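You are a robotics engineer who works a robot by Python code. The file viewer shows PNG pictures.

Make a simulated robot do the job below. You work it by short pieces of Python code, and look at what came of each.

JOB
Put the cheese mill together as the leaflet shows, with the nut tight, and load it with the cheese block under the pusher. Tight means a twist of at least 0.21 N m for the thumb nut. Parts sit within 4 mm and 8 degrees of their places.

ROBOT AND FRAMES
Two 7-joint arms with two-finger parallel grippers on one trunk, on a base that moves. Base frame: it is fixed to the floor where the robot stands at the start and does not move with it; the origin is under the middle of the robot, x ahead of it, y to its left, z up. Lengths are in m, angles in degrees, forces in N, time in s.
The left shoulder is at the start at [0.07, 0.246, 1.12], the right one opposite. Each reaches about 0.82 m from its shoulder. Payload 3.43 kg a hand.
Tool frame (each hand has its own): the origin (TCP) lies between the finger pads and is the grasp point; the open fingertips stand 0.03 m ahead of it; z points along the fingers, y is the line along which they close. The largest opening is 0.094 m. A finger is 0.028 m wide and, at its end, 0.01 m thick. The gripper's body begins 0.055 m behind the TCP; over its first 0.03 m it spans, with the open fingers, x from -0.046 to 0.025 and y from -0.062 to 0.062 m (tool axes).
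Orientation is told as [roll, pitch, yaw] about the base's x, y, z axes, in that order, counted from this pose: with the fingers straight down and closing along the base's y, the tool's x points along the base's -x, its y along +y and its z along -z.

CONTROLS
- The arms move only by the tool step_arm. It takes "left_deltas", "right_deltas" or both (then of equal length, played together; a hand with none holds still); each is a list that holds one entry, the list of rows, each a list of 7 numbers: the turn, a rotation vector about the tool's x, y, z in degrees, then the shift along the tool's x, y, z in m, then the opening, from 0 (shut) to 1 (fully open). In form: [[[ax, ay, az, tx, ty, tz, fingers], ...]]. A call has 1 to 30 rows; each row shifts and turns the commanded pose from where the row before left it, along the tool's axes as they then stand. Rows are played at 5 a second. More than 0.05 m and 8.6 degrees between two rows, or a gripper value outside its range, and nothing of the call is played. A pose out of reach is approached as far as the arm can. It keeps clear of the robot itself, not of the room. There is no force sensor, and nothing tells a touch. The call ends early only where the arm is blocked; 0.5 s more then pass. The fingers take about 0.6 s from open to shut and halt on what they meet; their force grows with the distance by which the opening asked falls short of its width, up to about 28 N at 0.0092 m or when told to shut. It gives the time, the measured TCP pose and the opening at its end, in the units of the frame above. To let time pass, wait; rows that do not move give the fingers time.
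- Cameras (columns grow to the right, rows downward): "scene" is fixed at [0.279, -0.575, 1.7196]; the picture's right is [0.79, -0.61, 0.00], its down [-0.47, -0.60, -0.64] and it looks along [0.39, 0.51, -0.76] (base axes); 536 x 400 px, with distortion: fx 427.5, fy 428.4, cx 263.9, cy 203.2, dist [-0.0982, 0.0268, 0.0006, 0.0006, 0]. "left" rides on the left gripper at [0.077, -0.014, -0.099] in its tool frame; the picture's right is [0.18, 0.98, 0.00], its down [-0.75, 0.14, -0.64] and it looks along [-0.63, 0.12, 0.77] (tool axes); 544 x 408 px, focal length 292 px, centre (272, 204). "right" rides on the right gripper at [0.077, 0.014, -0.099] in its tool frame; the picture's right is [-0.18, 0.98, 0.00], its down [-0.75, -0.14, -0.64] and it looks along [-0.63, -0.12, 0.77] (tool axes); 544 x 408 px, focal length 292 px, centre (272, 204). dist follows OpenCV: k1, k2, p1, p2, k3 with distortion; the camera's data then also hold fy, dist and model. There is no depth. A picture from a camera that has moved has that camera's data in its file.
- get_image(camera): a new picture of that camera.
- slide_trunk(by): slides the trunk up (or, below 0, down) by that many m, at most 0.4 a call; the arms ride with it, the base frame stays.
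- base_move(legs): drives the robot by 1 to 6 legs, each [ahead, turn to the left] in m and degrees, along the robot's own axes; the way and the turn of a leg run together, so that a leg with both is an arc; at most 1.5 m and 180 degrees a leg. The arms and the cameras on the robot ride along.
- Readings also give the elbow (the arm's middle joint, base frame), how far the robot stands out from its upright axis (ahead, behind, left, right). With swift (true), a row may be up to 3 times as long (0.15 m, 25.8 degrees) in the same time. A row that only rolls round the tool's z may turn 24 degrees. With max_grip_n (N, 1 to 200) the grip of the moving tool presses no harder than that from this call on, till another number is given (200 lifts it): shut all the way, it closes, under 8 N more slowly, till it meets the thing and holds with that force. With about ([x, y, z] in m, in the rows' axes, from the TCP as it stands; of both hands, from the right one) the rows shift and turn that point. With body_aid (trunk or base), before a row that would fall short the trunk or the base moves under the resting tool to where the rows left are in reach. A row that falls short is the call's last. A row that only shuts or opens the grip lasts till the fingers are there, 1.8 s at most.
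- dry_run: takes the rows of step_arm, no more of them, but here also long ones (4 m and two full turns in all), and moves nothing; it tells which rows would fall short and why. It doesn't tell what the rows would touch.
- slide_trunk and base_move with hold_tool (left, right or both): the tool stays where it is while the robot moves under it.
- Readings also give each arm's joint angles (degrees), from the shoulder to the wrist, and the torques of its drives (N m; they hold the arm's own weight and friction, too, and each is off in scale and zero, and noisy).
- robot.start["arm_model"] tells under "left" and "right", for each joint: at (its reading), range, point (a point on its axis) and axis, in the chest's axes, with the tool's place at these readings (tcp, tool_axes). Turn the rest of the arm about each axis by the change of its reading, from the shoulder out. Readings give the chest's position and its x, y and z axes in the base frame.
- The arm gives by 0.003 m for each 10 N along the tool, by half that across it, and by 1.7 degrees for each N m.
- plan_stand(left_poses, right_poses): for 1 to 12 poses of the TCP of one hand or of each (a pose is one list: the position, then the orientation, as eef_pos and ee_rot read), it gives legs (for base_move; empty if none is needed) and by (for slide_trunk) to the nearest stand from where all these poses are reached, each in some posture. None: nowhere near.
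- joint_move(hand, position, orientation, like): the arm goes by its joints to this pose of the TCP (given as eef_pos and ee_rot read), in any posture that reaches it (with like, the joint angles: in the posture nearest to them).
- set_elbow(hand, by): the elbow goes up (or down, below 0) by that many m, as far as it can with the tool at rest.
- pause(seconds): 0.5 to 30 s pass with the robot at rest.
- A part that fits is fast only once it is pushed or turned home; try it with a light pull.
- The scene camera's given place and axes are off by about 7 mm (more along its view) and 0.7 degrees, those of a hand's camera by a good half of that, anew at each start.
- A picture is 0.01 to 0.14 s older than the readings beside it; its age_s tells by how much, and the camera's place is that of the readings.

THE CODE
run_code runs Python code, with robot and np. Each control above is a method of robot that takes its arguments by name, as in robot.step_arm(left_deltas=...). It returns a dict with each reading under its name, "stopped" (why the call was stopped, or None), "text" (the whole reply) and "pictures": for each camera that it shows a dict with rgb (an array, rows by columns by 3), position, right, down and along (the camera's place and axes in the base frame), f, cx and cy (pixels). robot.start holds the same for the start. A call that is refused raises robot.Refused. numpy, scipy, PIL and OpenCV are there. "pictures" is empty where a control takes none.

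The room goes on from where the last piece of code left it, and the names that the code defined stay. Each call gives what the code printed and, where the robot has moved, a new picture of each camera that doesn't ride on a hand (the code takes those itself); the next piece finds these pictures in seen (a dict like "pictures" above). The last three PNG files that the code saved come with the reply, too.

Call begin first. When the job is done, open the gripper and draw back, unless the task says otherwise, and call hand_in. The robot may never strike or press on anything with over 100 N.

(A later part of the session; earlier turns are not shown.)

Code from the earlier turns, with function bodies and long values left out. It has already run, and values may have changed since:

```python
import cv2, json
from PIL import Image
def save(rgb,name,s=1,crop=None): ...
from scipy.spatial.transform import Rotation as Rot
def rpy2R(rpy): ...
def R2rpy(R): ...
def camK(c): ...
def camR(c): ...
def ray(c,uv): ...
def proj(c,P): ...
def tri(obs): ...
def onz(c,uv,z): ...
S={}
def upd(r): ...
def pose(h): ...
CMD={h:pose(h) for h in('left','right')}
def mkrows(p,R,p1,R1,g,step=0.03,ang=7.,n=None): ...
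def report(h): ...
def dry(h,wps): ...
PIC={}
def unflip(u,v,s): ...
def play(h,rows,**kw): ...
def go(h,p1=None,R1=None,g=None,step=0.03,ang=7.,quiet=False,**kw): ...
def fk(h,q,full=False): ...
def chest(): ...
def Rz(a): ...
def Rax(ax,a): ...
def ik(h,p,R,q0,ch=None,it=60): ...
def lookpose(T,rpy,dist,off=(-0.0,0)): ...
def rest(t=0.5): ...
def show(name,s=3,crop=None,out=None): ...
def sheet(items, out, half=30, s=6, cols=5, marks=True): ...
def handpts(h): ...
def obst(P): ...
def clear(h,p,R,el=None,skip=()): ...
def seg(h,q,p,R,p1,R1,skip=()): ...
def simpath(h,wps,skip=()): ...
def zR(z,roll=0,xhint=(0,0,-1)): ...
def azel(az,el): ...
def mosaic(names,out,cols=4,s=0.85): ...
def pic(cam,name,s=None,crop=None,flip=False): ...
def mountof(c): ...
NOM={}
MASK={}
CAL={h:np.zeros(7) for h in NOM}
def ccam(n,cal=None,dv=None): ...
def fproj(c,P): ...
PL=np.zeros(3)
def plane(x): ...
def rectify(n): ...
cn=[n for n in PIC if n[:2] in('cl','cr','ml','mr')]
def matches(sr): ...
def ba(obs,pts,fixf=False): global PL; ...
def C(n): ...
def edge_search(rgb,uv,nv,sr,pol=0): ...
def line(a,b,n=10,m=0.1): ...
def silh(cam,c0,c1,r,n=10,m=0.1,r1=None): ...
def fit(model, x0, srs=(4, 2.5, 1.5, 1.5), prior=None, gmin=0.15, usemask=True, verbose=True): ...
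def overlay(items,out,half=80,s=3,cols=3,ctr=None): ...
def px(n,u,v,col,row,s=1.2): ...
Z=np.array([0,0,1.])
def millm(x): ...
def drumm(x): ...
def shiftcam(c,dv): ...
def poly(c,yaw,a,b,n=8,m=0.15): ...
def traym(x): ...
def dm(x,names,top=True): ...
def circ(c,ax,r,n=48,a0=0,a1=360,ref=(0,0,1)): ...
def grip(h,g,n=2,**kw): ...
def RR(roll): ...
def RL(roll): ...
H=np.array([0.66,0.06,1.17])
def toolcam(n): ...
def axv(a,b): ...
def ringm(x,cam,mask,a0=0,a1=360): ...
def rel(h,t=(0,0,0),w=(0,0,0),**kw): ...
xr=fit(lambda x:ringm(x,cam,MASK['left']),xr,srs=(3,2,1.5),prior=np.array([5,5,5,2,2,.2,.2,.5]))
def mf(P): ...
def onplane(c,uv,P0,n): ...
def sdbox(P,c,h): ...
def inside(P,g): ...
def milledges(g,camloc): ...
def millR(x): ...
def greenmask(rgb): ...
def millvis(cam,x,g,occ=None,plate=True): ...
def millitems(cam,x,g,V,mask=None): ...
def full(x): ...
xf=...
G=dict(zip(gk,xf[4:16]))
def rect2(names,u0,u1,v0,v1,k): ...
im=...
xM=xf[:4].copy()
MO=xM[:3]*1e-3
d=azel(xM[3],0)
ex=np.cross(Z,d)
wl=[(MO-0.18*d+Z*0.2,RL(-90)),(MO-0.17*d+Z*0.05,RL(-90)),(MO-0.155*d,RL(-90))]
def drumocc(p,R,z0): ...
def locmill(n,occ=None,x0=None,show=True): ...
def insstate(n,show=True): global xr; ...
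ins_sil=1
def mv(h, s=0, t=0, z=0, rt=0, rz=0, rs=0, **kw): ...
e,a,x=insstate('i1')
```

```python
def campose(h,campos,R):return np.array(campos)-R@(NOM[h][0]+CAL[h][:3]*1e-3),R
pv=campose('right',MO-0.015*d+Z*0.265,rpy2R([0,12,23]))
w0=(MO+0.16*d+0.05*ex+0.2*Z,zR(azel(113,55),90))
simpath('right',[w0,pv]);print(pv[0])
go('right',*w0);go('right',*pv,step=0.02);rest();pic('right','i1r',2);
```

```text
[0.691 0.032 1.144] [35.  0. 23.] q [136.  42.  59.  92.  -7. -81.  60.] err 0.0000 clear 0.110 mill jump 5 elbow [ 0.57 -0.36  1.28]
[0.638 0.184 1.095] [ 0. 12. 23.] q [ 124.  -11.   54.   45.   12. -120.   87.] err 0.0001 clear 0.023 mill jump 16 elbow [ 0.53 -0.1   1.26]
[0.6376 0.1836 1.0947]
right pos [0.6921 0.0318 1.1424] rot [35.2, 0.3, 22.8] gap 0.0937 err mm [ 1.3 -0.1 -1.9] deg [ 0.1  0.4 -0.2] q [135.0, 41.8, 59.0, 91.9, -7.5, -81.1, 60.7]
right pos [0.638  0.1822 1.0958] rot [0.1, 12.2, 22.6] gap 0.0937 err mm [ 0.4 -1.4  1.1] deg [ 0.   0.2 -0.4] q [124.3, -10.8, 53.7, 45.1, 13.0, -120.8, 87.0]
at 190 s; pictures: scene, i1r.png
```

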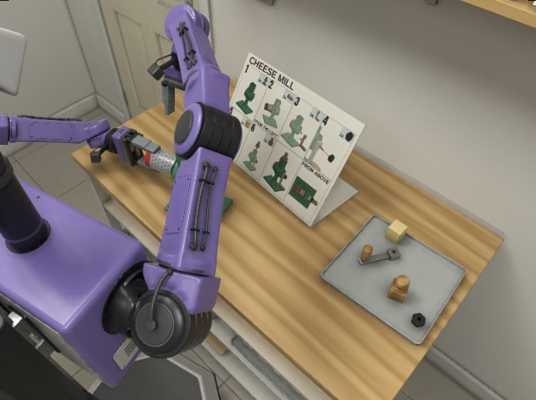

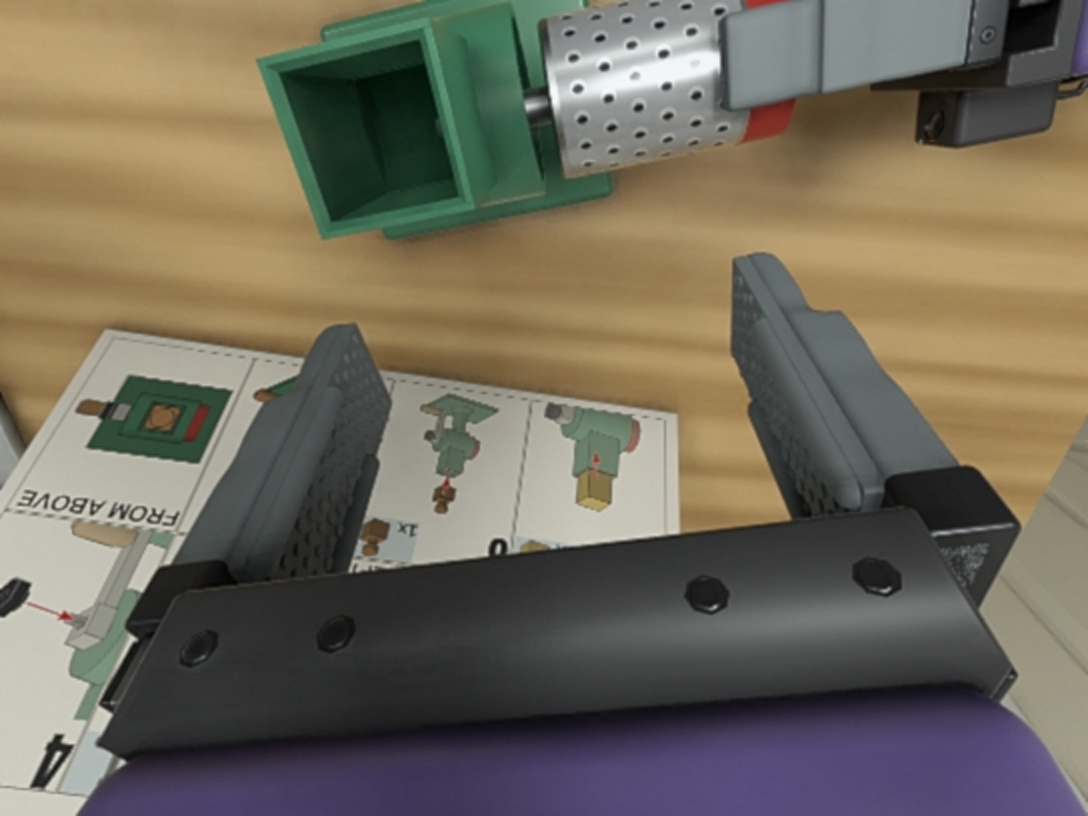

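```python
mv('right',0,-25,0,rt=0,rs=0);rest();pic('right','i2r',2)
def topstate(n,e,show=True):
    cam=C(n);p,R=pose('left');x=locmill(n,drumocc(p,R,xr[2]*1e-3),show=False);Rm=millR(x)
    def m(y):
        c=(Rm@np.array([y[0],y[1],e[2]])+x[:3])*1e-3;a=Rm@azel(y[2],0);L=min(0.083,-y[0]*1e-3-0.002)
        ee=cam['position']-c
        return [(cam,None,P) for P in silh(cam,c,c+a*L,0.029,20,0.02)]+[(cam,None,circ(c+a*0.0158,a,0.029,10,s*40,s*80,Z)) for s in(-1,1)]
    y=fit(m,[e[0],e[1],0],srs=(4,2.5,1.5,1.2),prior=np.array([3,3,1.]))
    print('ring end s,t',y[:2],'front t',y[1]+86*np.radians(y[2]))
    if show:overlay(m(y)+millitems(cam,x,G,millvis(cam,x,G,drumocc(p,R,xr[2]*1e-3))),'ov_'+n,150,4,1)
    return y
y=topstate('i2r',e)
```

```text
right pos [0.6152 0.1724 1.0967] rot [0.1, 12.1, 22.6] gap 0.0937 err mm [ 0.6 -1.4  2. ] deg [ 0.1  0.1 -0.4] q [129.0, -7.2, 54.2, 56.1, 10.9, -114.1, 86.5]
x [581.45 160.01 944.45 -66.84] 
sd [0.05 0.03 0.17 0.06] n 201 med 0.33
x [-94.16   1.93   0.07] 
sd [0.07 0.09 0.11] n 58 med 0.18
ring end s,t [-94.1568   1.9259] front t 2.025174353578172
at 191 s; pictures: scene, i2r.png, ov_i2r.png
```

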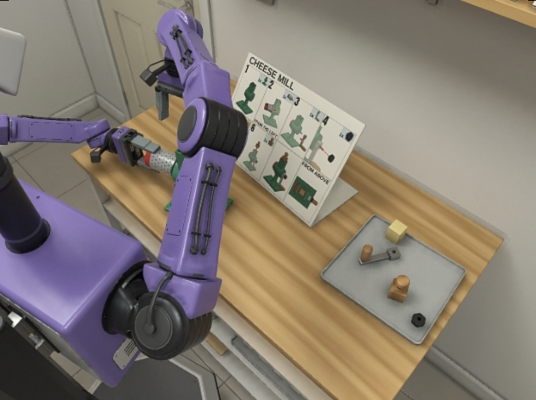

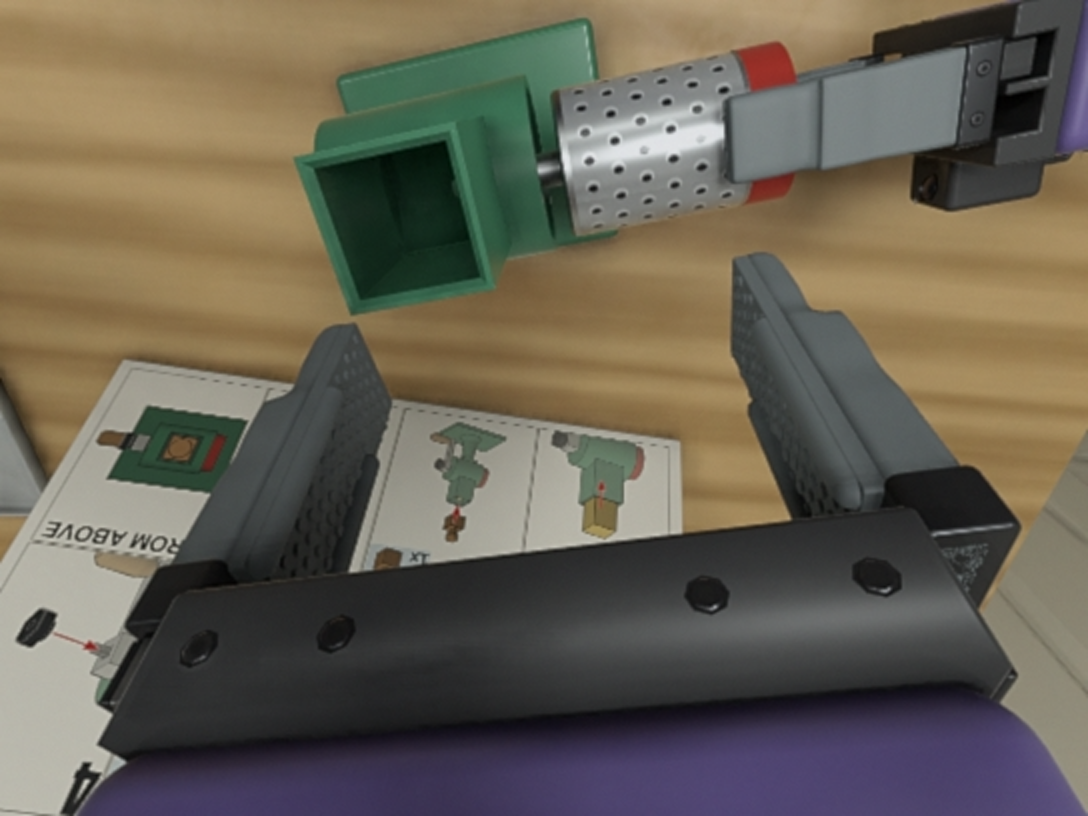

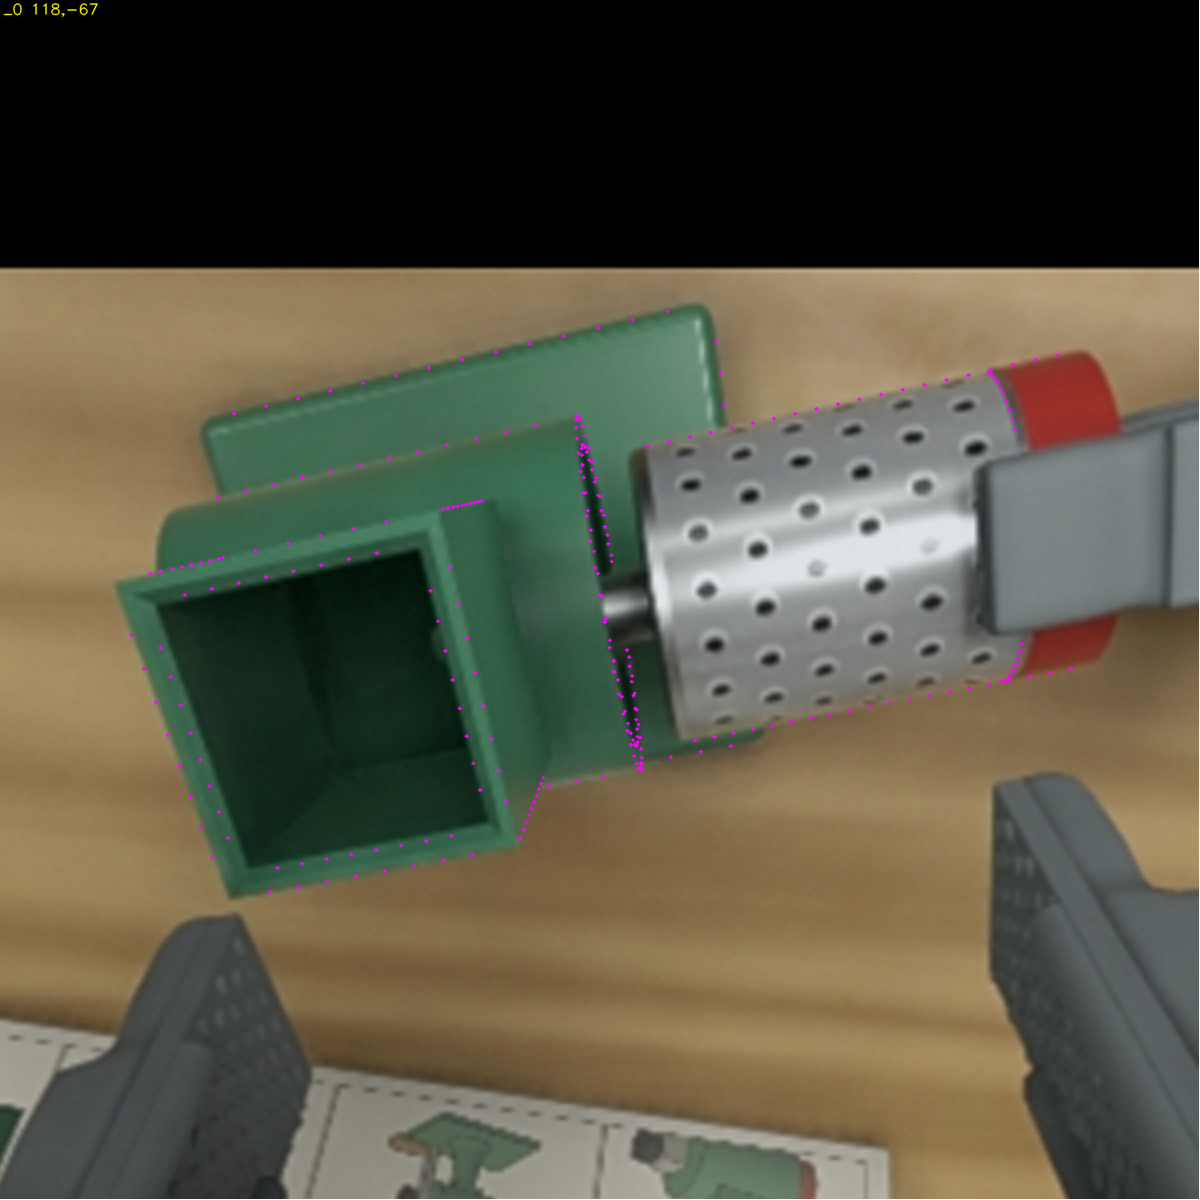

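```python
mv('left',4,-2.0,-0.1,step=0.002)
rest();pic('left','i3');pic('right','i3r');e,a,x=insstate('i3',False);y=topstate('i3r',e,False)
```

```text
left pos [0.5429 0.2446 0.9444] rot [-90.5, -0.1, 23.2] gap 0.0576 err mm [ 0.8 -1.  -0.6] deg [-0.1 -0.1  0.1] q [78.6, 66.4, 74.9, 101.4, 25.4, -66.5, -11.3]
x [583.38 157.99 944.62 -66.67] 
sd [0.11 0.14 0.05 0.21] n 55 med 0.17
drum in hand [-0.27  0.19  3.18  0.09  0.31]
ring end (s,t,z) [-93.82  -0.82   0.24] front [-7.82 -1.12  0.35] tilt t,z deg [-0.2   0.07]
x [581.41 160.05 944.68 -67.15] 
sd [0.06 0.04 0.16 0.06] n 172 med 0.30
x [-91.9   -1.28   0.02] 
sd [0.07 0.08 0.1 ] n 59 med 0.22
ring end s,t [-91.9009  -1.2755] front t -1.2503971397107478
at 193 s; pictures: scene
```

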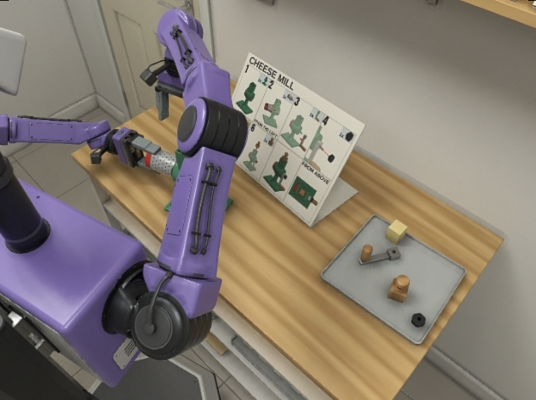

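```python
mv('left',2,0.9,-0.1,step=0.002)
rest();pic('left','i4');pic('right','i4r');e,a,x=insstate('i4',False);y=topstate('i4r',e,False)
```

```text
left pos [0.5436 0.2439 0.9441] rot [-90.5, -0.1, 23.2] gap 0.0576 err mm [-0.1 -0.2 -0.8] deg [-0.1 -0.1  0.1] q [78.6, 66.1, 74.9, 101.4, 25.4, -66.2, -11.4]
x [581.22 160.42 942.86 -66.87] 
sd [0.19 0.26 0.06 0.11] n 48 med 0.11
drum in hand [-0.27  0.2   3.19  0.07  0.28]
ring end (s,t,z) [-89.85  -0.44  -0.21] front [-3.85 -0.36  0.03] tilt t,z deg [0.06 0.16]
x [581.35 160.14 945.09 -67.11] 
sd [0.06 0.04 0.16 0.06] n 174 med 0.30
x [-88.02  -0.9   -0.06] 
sd [0.07 0.09 0.1 ] n 57 med 0.14
ring end s,t [-88.0229  -0.9044] front t -0.9938243861076115
at 194 s; pictures: scene
```

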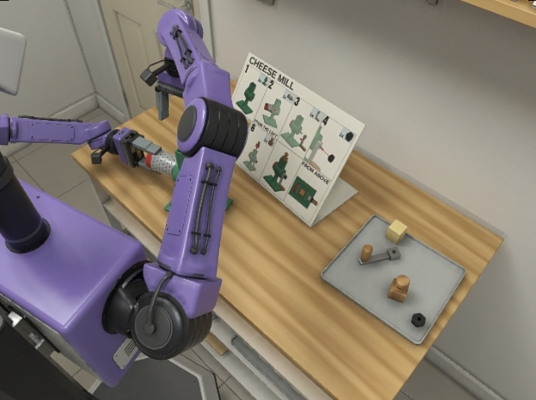

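```python
ins_sil=0
mv('left',10,0.4,0,step=0.0015)
rest();pic('left','i5',2);pic('right','i5r',2);e,a,x=insstate('i5',False);y=topstate('i5r',e,False);print(S['left_joint torques'])
```

```text
left pos [0.5491 0.2351 0.9446] rot [-90.6, -0.1, 23.1] gap 0.0576 err mm [ 1.1 -0.  -0.3] deg [-0.1 -0.2 -0. ] q [78.6, 64.7, 75.0, 101.4, 25.4, -64.8, -12.1]
x [581.85 159.89 943.61 -67.09] 
sd [0.14 0.19 0.05 0.2 ] n 51 med 0.21
drum in hand [-0.15  0.12  2.87  0.6   0.24]
ring end (s,t,z) [-81.08   0.56  -0.16] front [4.92 0.08 0.02] tilt t,z deg [-0.32  0.12]
x [581.02 159.9  945.11 -66.71] 
sd [0.06 0.04 0.17 0.07] n 144 med 0.31
x [-79.8    1.79  -0.48] 
sd [0.07 0.09 0.11] n 60 med 0.27
ring end s,t [-79.8042   1.7946] front t 1.077394613580143
[12.81, 2.4, 8.54, 0.94, 1.01, 0.01, -0.14]
at 196 s; pictures: scene, i5.png, i5r.png
```

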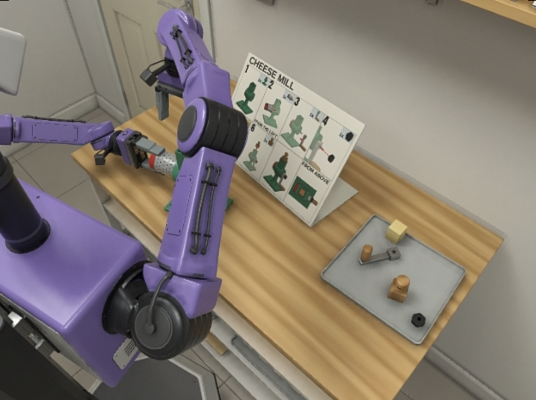

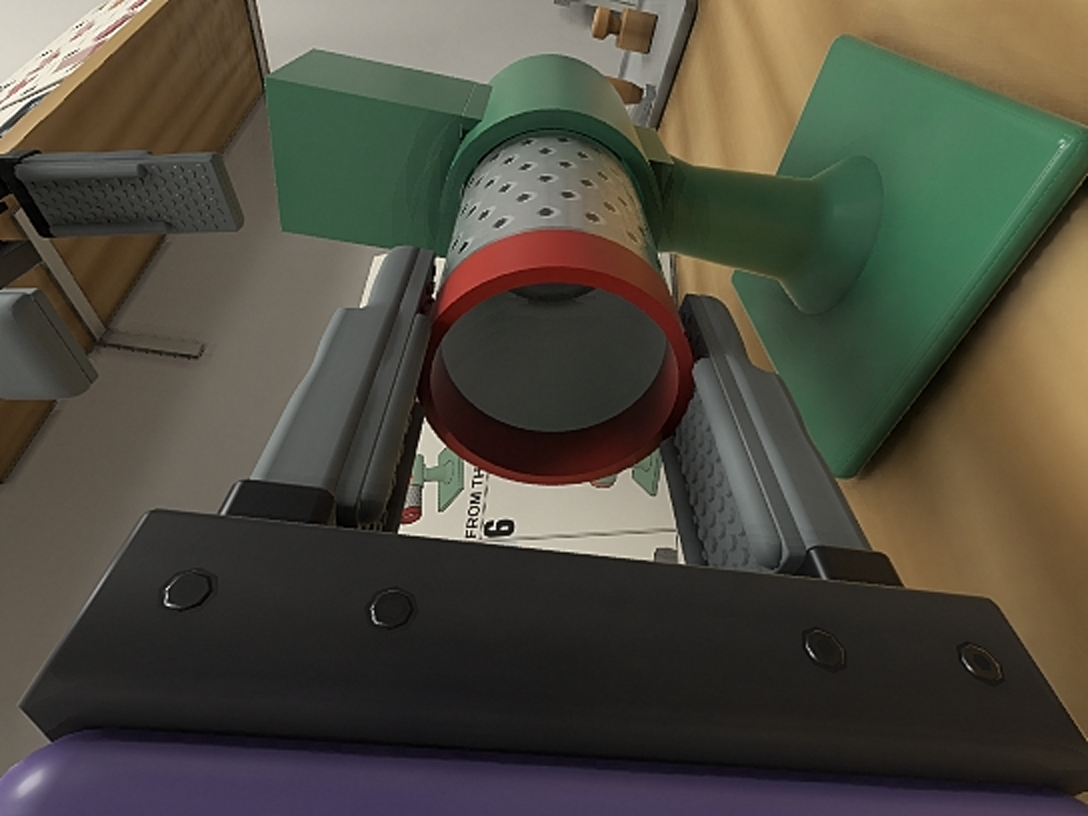

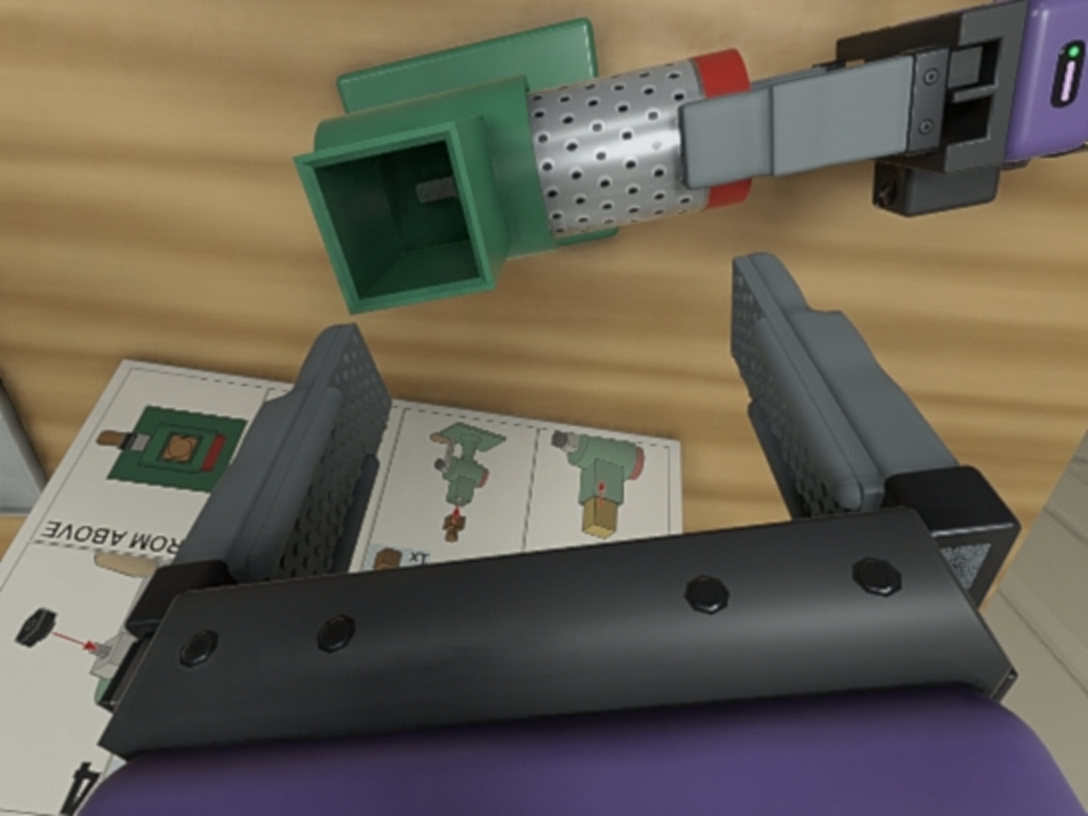

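```python
mv('left',22,-0.7,0,step=0.002)
rest();pic('left','i6');pic('right','i6r');y=topstate('i6r',np.array([-58,0,0]),False);print(S['left_joint torques'])
assert abs(y[0]+58)<3
mv('left',26,-np.clip(y[1],-1,1)*0.6,0,step=0.002)
rest();pic('left','i7',2);pic('right','i7r',2);y=topstate('i7r',np.array([-32,0,0]),False);print(S['left_joint torques'])
```

```text
left pos [0.5563 0.2152 0.9447] rot [-90.5, -0.1, 23.4] gap 0.0576 err mm [ 0.3  0.6 -0.2] deg [-0.1 -0.1  0.3] q [78.5, 63.2, 75.0, 103.3, 25.1, -60.2, -14.6]
x [580.96 159.84 944.95 -66.66] 
sd [0.05 0.04 0.19 0.06] n 144 med 0.27
x [-56.99  -0.32  -0.25] 
sd [0.06 0.08 0.12] n 59 med 0.18
ring end s,t [-56.9934  -0.3195] front t -0.6960569857563769
[12.24, 1.52, 8.0, 2.75, 0.65, -0.69, -0.11]
left pos [0.5655 0.1914 0.9457] rot [-90.5, -0.1, 23.4] gap 0.0576 err mm [-0.9  0.6  0.8] deg [-0.1 -0.1  0.3] q [78.4, 60.0, 75.2, 104.0, 25.0, -55.8, -16.8]
x [581.16 159.91 944.87 -66.87] 
sd [0.06 0.04 0.18 0.06] n 148 med 0.26
x [-31.26  -0.75   1.77] 
sd [0.07 0.06 0.14] n 60 med 0.28
ring end s,t [-31.257  -0.748] front t 1.9087109413602152
[13.0, 0.74, 8.41, 2.43, 0.77, -0.5, -0.13]
at 203 s; pictures: scene, i7.png, i7r.png
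```

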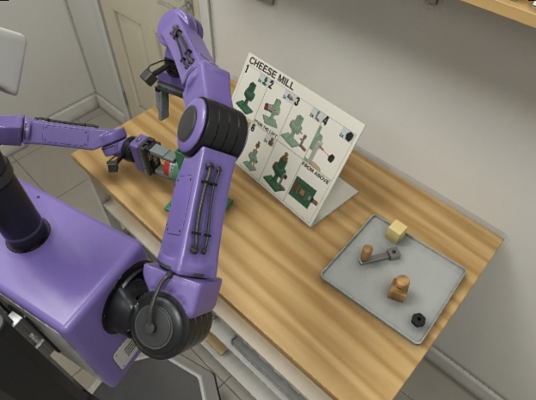

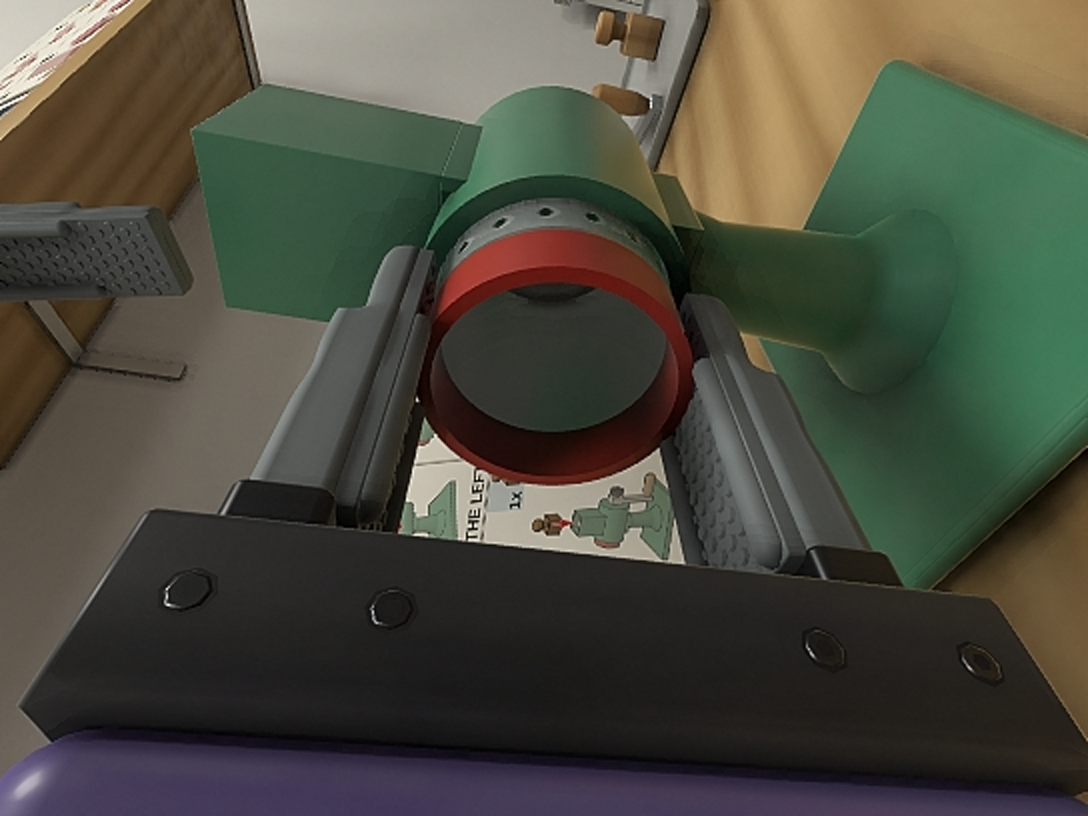

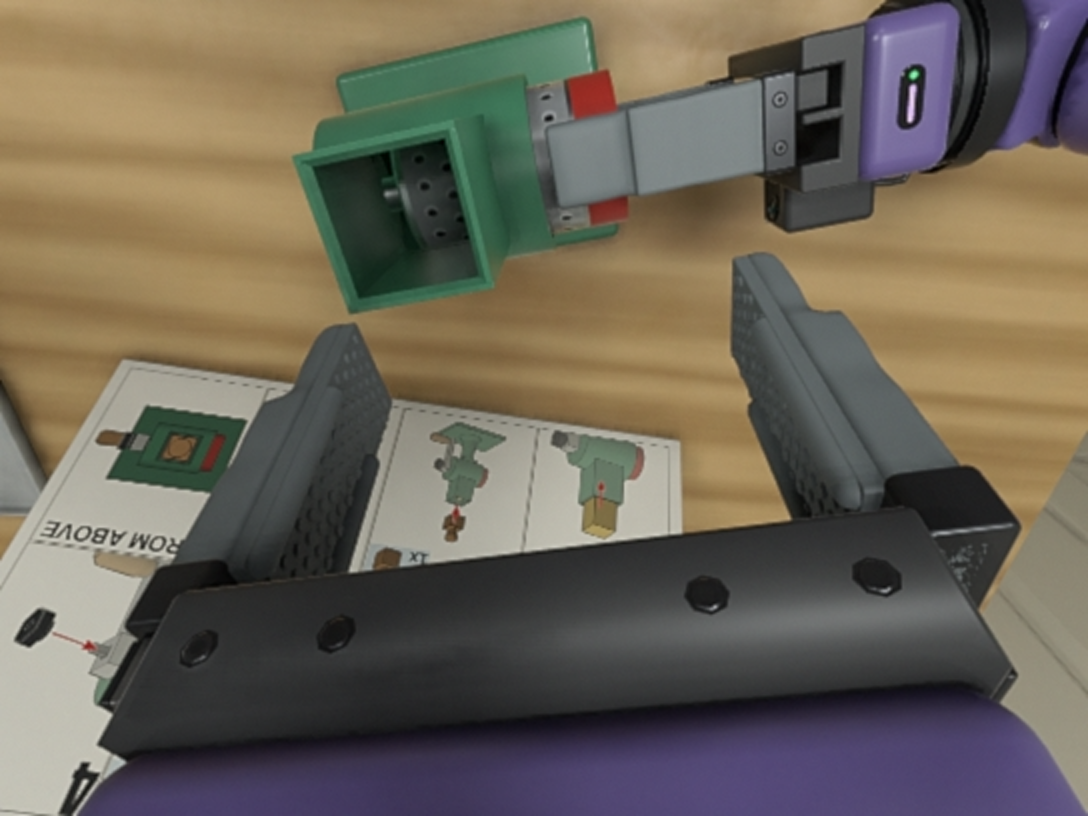

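```python
grip('left',0.74);mv('left',-15,step=0.004);rest();pic('left','i8',2)
cam=toolcam('i8')
xr=fit(lambda x:ringm(x,cam,None)[:4],[0,0,18,0,0,*xr[5:]],srs=(4,3,2,1.5),prior=np.array([3,3,3,.7,.7,.1,.1,.3]))
overlay(ringm(xr,cam,None)[:4],'ov',100,4,1)
```

```text
left pos [0.5664 0.189  0.9449] rot [-90.4, -0.2, 22.9] gap 0.0696 err mm [ 0.  -1.8  0. ] deg [ 0.1 -0.2 -0.2] q [78.5, 59.7, 75.1, 103.6, 25.0, -56.5, -16.3]
left pos [0.563  0.2033 0.9447] rot [-90.4, -0.2, 22.9] gap 0.0696 err mm [ 2.5 -1.3 -0.2] deg [ 0.1 -0.2 -0.2] q [78.8, 61.1, 74.7, 102.9, 25.3, -59.0, -15.1]
x [ 0.14  0.75 16.71  0.31  0.33 25.9  15.71 85.76] 
sd [0.09 0.04 0.13 0.17 0.12 0.05 0.08 0.3 ] n 94 med 0.16
at 206 s; pictures: scene, i8.png, ov.png
```

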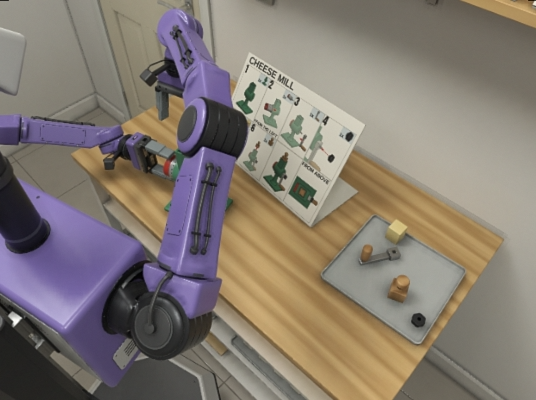

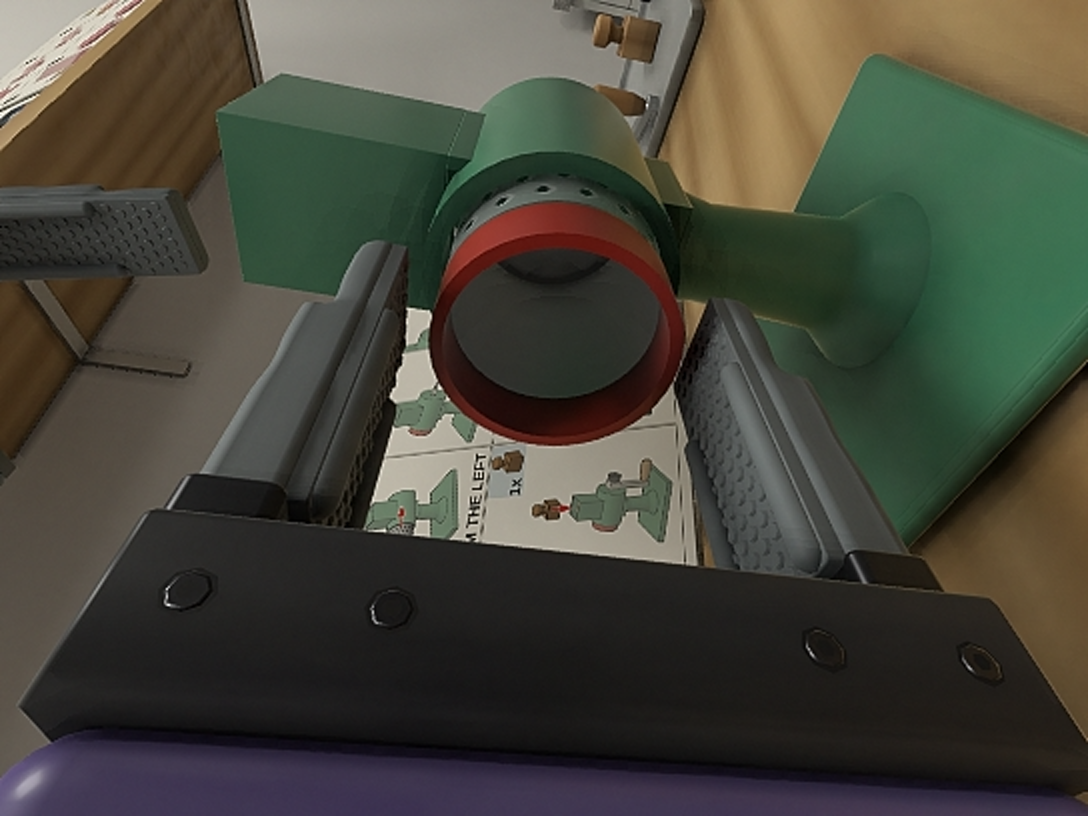

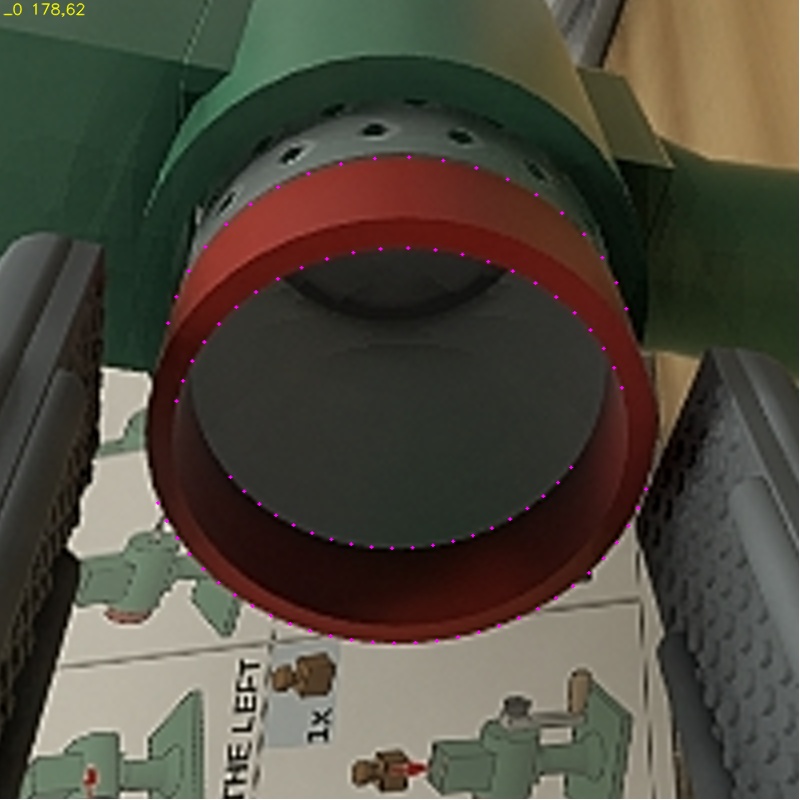

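```python
mv('left',-1.5);grip('left',0,max_grip_n=15);grip('left',0,max_grip_n=200)
def redend(n,s0):
    cam=C(n);p,R=pose('left');x=locmill(n,drumocc(p,R,0.018),show=False);Rm=millR(x)
    def m(y):
        c=(Rm@np.array([y[0],y[1],0])+x[:3])*1e-3;a=Rm[:,0]
        return [(cam,None,P) for P in silh(cam,c,c+a*0.014,0.029,10,0.1)]+[(cam,None,circ(c,a,0.029,10,s*40,s*80,Z)) for s in(-1,1)]
    y=fit(m,[s0,0],srs=(4,2.5,1.5,1.2),prior=np.array([5,2.]),verbose=False);print('ring end s,t',y,S['left_joint torques']);return y
mv('left',12,step=0.002);rest();pic('right','i9r');y=redend('i9r',-20)
for k in range(3):
    mv('left',2,step=0.001);rest();pic('right','i9r');y=redend('i9r',y[0]+1)
pic('left','i9',2);show('i9r',2)
```

```text
left pos [0.5621 0.204  0.9455] rot [-90.4, -0.2, 22.9] gap 0.0696 err mm [ 2.2 -1.9  0.6] deg [ 0.1 -0.2 -0.2] q [78.9, 61.3, 74.7, 103.0, 25.2, -59.1, -15.0]
left pos [0.5618 0.2043 0.9454] rot [-90.4, -0.2, 22.9] gap 0.0571 err mm [ 1.9 -1.6  0.5] deg [ 0.1 -0.2 -0.2] q [78.9, 61.4, 74.7, 103.0, 25.3, -59.2, -15.0]
left pos [0.5618 0.2044 0.9453] rot [-90.5, -0.2, 22.9] gap 0.0571 err mm [ 1.9 -1.5  0.4] deg [-0.  -0.2 -0.2] q [78.8, 61.4, 74.7, 102.9, 25.4, -59.3, -15.1]
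left pos [0.5662 0.1935 0.9443] rot [-90.5, -0.2, 22.8] gap 0.057 err mm [ 1.6 -1.4 -0.6] deg [-0.  -0.2 -0.3] q [78.8, 59.9, 74.8, 103.2, 25.4, -57.5, -16.0]
x [581.57 160.08 944.54 -67.18] 
sd [0.06 0.04 0.18 0.07] n 150 med 0.33
ring end s,t [-19.648   -0.0747] [12.7, 1.81, 7.99, 1.13, 0.7, 0.02, -0.15]
left pos [0.5651 0.1933 0.9445] rot [-90.7, 0.0, 22.9] gap 0.057 err mm [-0.3  0.2 -0.4] deg [-0.3 -0.1 -0.2] q [78.7, 59.9, 74.8, 103.3, 25.4, -57.2, -16.2]
x [581.57 159.96 944.35 -67.12] 
sd [0.05 0.04 0.17 0.06] n 151 med 0.29
ring end s,t [-18.5801  -0.3154] [12.4, 1.92, 7.86, 1.42, 0.62, -0.06, -0.14]
left pos [0.5661 0.1906 0.945 ] rot [-90.7, 0.0, 22.9] gap 0.057 err mm [-0.1 -0.6  0.1] deg [-0.3 -0.1 -0.2] q [78.6, 59.5, 74.9, 103.3, 25.5, -56.8, -16.4]
x [581.52 159.99 944.5  -67.13] 
sd [0.06 0.04 0.17 0.07] n 152 med 0.31
ring end s,t [-16.2398  -0.2256] [12.6, 1.85, 7.85, 1.38, 0.58, -0.01, -0.15]
left pos [0.5679 0.1887 0.9461] rot [-90.3, -0.1, 22.9] gap 0.057 err mm [ 0.9 -0.7  1.2] deg [ 0.1 -0.1 -0.2] q [78.8, 59.3, 74.8, 103.5, 25.3, -56.3, -16.5]
x [581.55 159.96 944.35 -67.12] 
sd [0.06 0.04 0.18 0.06] n 139 med 0.26
ring end s,t [-14.257   -0.2549] [13.69, 1.45, 8.89, 1.57, 0.95, -0.13, -0.15]
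at 214 s; pictures: scene, i9.png, i9r.png
```

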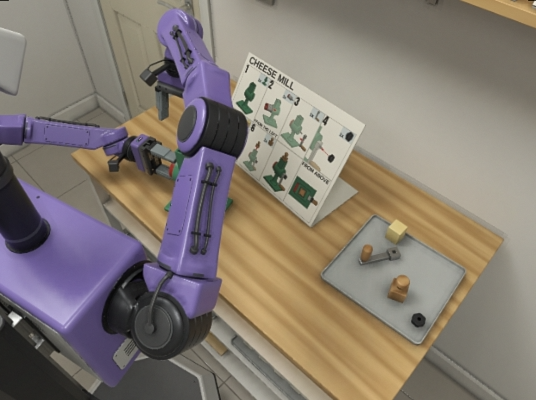

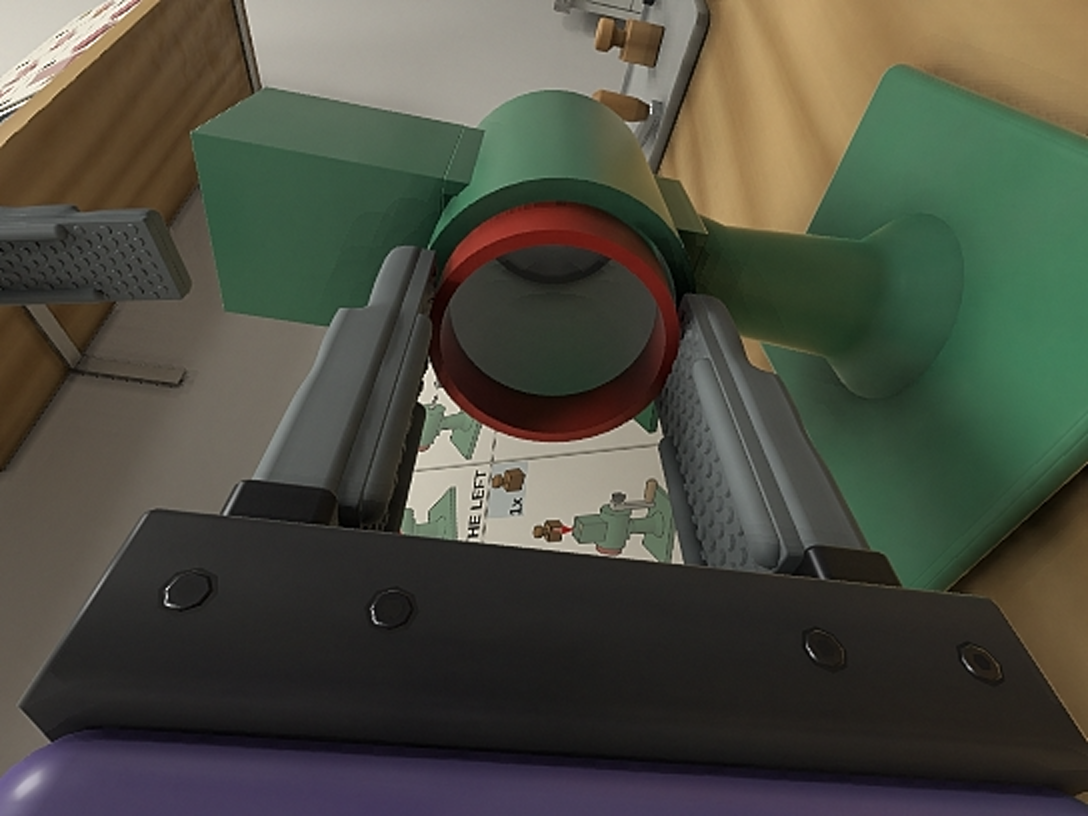

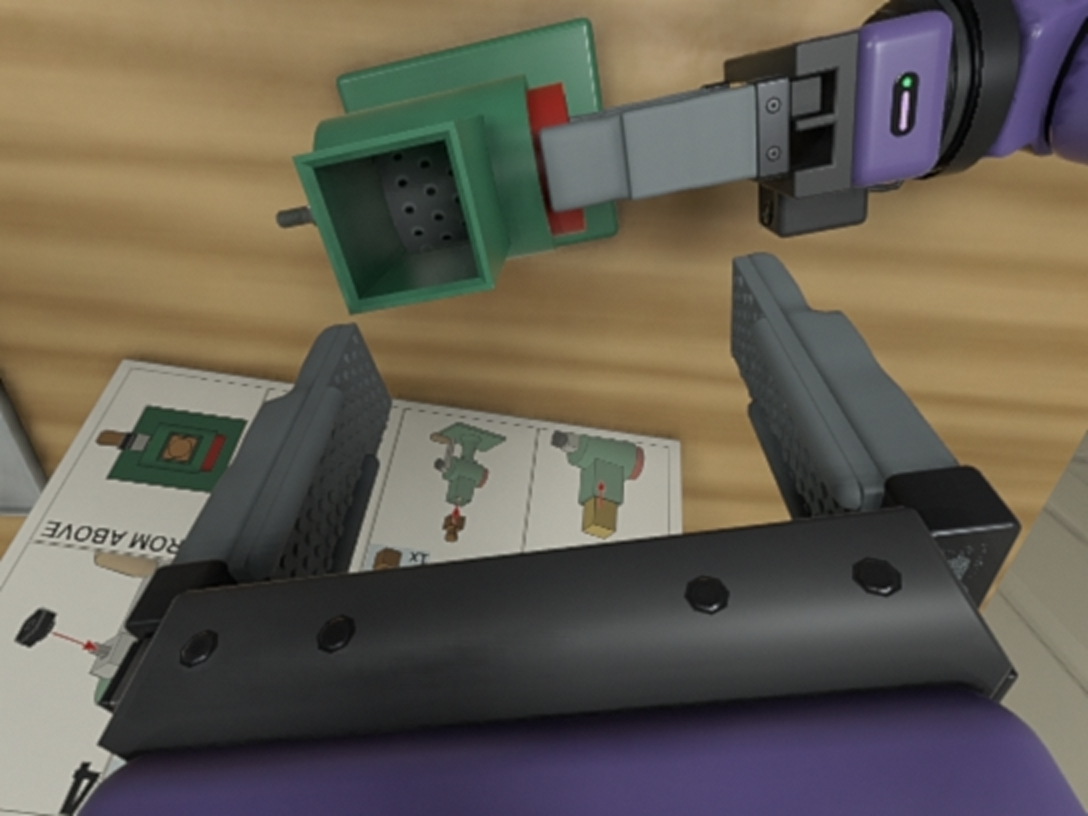

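```python
mv('left',1.5,step=0.001);rest();pic('right','i10r');y=redend('i10r',-14)
pic('left','i10');
for n in('i9','i10'):
    cam=toolcam(n)
    xr=fit(lambda x:ringm(x,cam,None)[:4],[0,0,18,0,0,*xr[5:]],srs=(3,2,1.5),prior=np.array([3,3,3,.5,.5,.1,.1,.3]),verbose=False)
    p,R=C(n)['tool'];x=locmill(n,drumocc(p,R,xr[2]*1e-3),show=False);print(xr[:5],millR(x).T@((p+R@(xr[:3]*1e-3))*1e3-x[:3]))
sheet([('i9r',(280,80)),('i10r',(280,80)),('i9r',(150,105)),('i10r',(150,105))],'sh',45,7,2)
```

```text
left pos [0.5677 0.1885 0.9458] rot [-90.6, 0.0, 23.0] gap 0.057 err mm [0.1 0.5 0.9] deg [-0.2 -0.1 -0.1] q [78.6, 59.2, 74.9, 103.5, 25.5, -56.1, -16.8]
x [581.43 159.92 940.65 -67.22] 
sd [0.07 0.05 0.19 0.07] n 134 med 0.37
ring end s,t [-14.067  -0.643] [12.98, -0.09, 8.35, 2.7, 0.62, -0.21, -0.14]
x [580.74 160.17 943.6  -66.86] 
sd [0.09 0.1  0.05 0.05] n 61 med 0.17
[-0.4402  0.1184 18.7801  0.015   1.2367] [-14.9568  -0.2983   1.1412]
x [582.04 159.04 943.01 -66.89] 
sd [0.17 0.19 0.07 0.07] n 39 med 0.18
[-0.5027  0.1125 18.8518  0.0219  1.2336] [-14.7027  -0.5089   0.7529]
at 215 s; pictures: scene, sh.png
```

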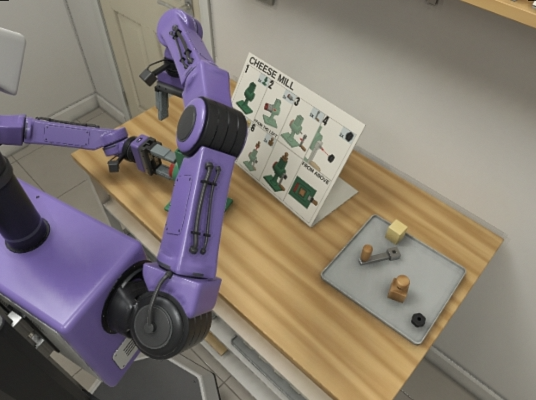

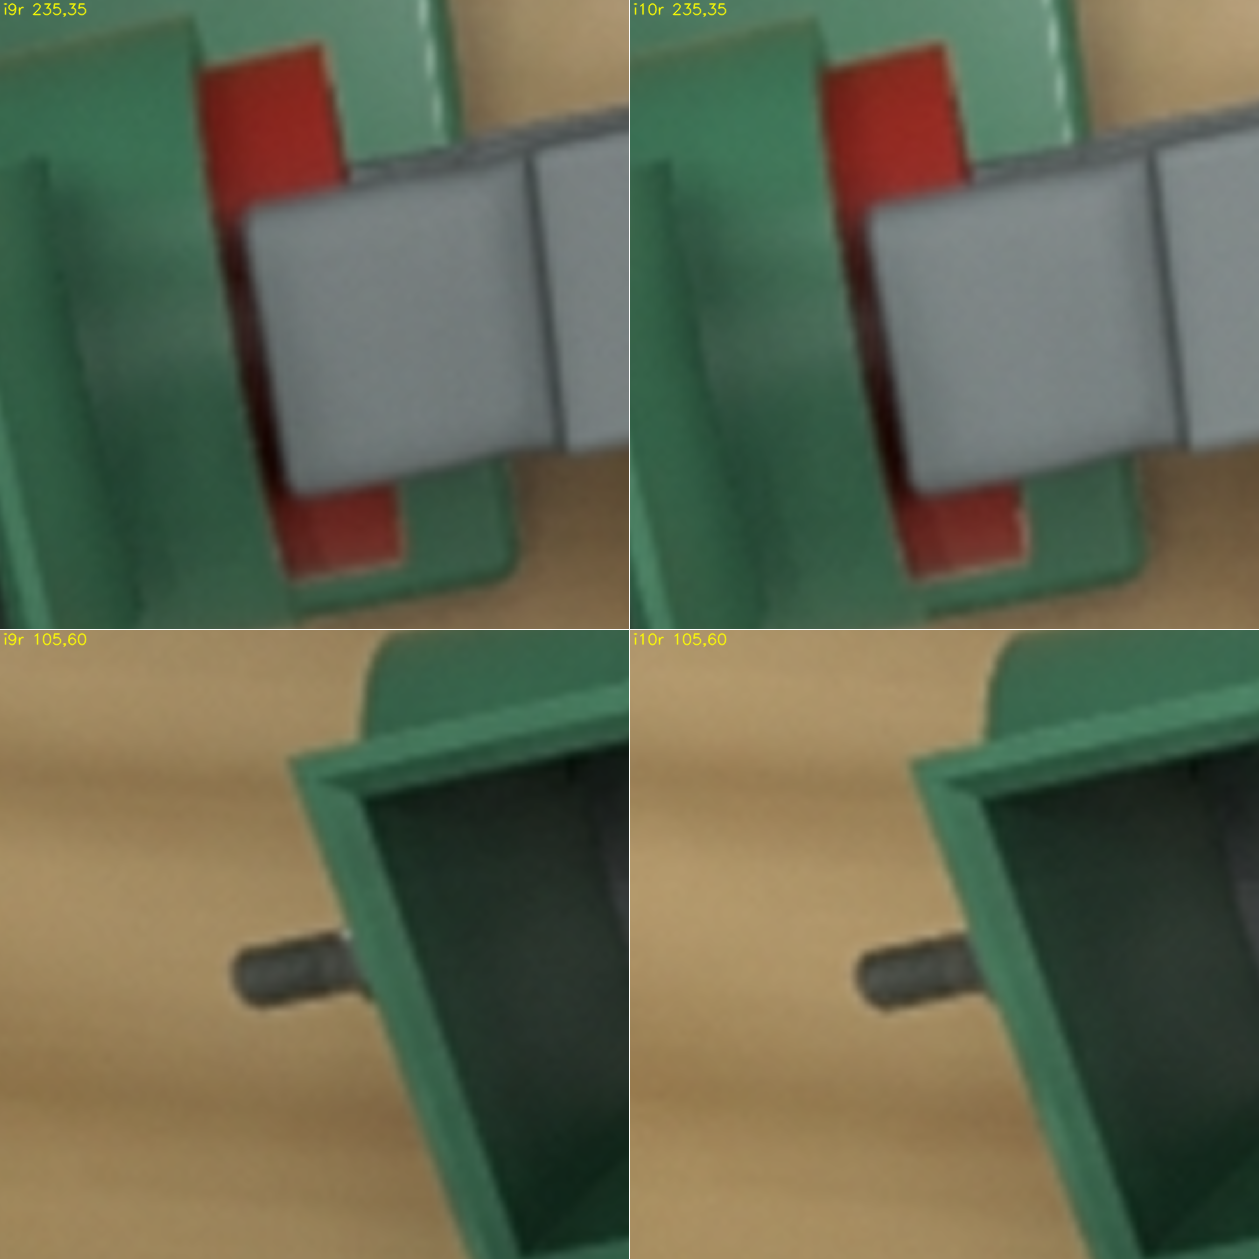

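```python
xM=np.array([581.9,159.2,944.2,-66.9]);MO=xM[:3]*1e-3;d=azel(xM[3],0);ex=np.cross(Z,d)
wp=[(CMD['right'][0]+Z*0.02,CMD['right'][1]),w0,(MO+0.22*d+0.05*Z,zR(azel(113,10),140)),(MO+0.17*d,RR(180)),(MO+0.14*d,RR(180)),(MO+0.14*d,RR(135)),(MO+0.14*d,RR(90))]
simpath('right',wp)
for w in wp[:4]:go('right',*w,step=0.02)
rest();pic('right','q0',2)
for i,w in enumerate(wp[4:]):go('right',*w,step=0.01);rest();pic('right','q%d'%(i+1))
sheet([(n,fproj(C(n),MO+0.1*d)[0]) for n in('q0','q1','q2','q3')],'sh',55,7,2)
```

```text
[0.615 0.174 1.115] [ 0. 12. 23.] q [ 130.   -8.   55.   53.   14. -118.   88.] err 0.0001 clear 0.032 mill jump 2 elbow [ 0.52 -0.12  1.29]
[0.691 0.032 1.144] [35.  0. 23.] q [137.  41.  57.  92.  -6. -81.  59.] err 0.0002 clear 0.042 mill jump 13 elbow [ 0.57 -0.36  1.28]
[ 0.668 -0.043  0.994] [75. 49. 11.] q [110.  71.  52. 108.  20. -62.  49.] err 0.0000 clear 0.062 tray jump 5 elbow [ 0.55 -0.47  1.14]
[0.649 0.003 0.944] [67. 90.  0.] q [ 98.  60.  51. 104.  41. -62.  65.] err 0.0000 clear 0.056 mill jump 4 elbow [ 0.59 -0.42  1.12]
[0.637 0.03  0.944] [67. 90.  0.] q [ 96.  56.  53. 105.  42. -58.  62.] err 0.0000 clear 0.030 mill jump 2 elbow [ 0.6  -0.41  1.12]
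[0.637 0.03  0.944] [90. 45. 23.] q [ 90.  58.  61. 105.  36. -56.  21.] err 0.0002 clear 0.023 mill jump 8 elbow [ 0.59 -0.41  1.11]
[0.637 0.03  0.944] [90. -0. 23.] q [ 83.  60.  69. 105.  29. -55. -20.] err 0.0002 clear 0.015 mill jump 8 elbow [ 0.59 -0.42  1.09]
right pos [0.6134 0.1736 1.1167] rot [0.0, 12.2, 22.6] gap 0.0937 err mm [-1.2 -0.2  2. ] deg [-0.1  0.2 -0.4] q [129.2, -7.5, 56.3, 53.1, 12.8, -119.3, 89.7]
right pos [0.6913 0.0326 1.1434] rot [35.1, 0.3, 22.9] gap 0.0937 err mm [ 0.5  0.7 -0.9] deg [-0.   0.3 -0.1] q [136.1, 41.3, 58.0, 91.8, -6.6, -81.0, 60.4]
right pos [ 0.6667 -0.0421  0.9971] rot [74.8, 49.1, 11.1] gap 0.0937 err mm [-1.5  1.1  2.9] deg [ 0.1  0.1 -0.3] q [110.4, 71.4, 51.9, 109.1, 19.2, -61.1, 49.1]
right pos [0.6474 0.0044 0.9472] rot [-148.4, 89.8, 144.7] gap 0.0937 err mm [-1.2  1.6  3. ] deg [ 0.1  0.2 -0. ] q [96.4, 60.1, 53.0, 104.4, 39.5, -61.5, 65.7]
right pos [0.6352 0.0315 0.9451] rot [-143.0, 89.8, 150.2] gap 0.0937 err mm [-1.6  1.1  0.9] deg [0.1 0.2 0.1] q [95.0, 56.4, 54.6, 104.9, 41.1, -57.3, 62.3]
right pos [0.636  0.0324 0.9449] rot [90.0, 45.1, 23.0] gap 0.0937 err mm [-0.8  2.   0.7] deg [-0.   0.1 -0.1] q [89.0, 58.2, 62.0, 104.9, 34.9, -55.4, 20.9]
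right pos [0.6355 0.03   0.9451] rot [90.0, 0.1, 23.2] gap 0.0937 err mm [-1.3 -0.4  0.9] deg [-0.   0.1  0.1] q [81.6, 60.3, 71.4, 105.3, 27.6, -54.2, -19.3]
at 230 s; pictures: scene, q0.png, sh.png
```

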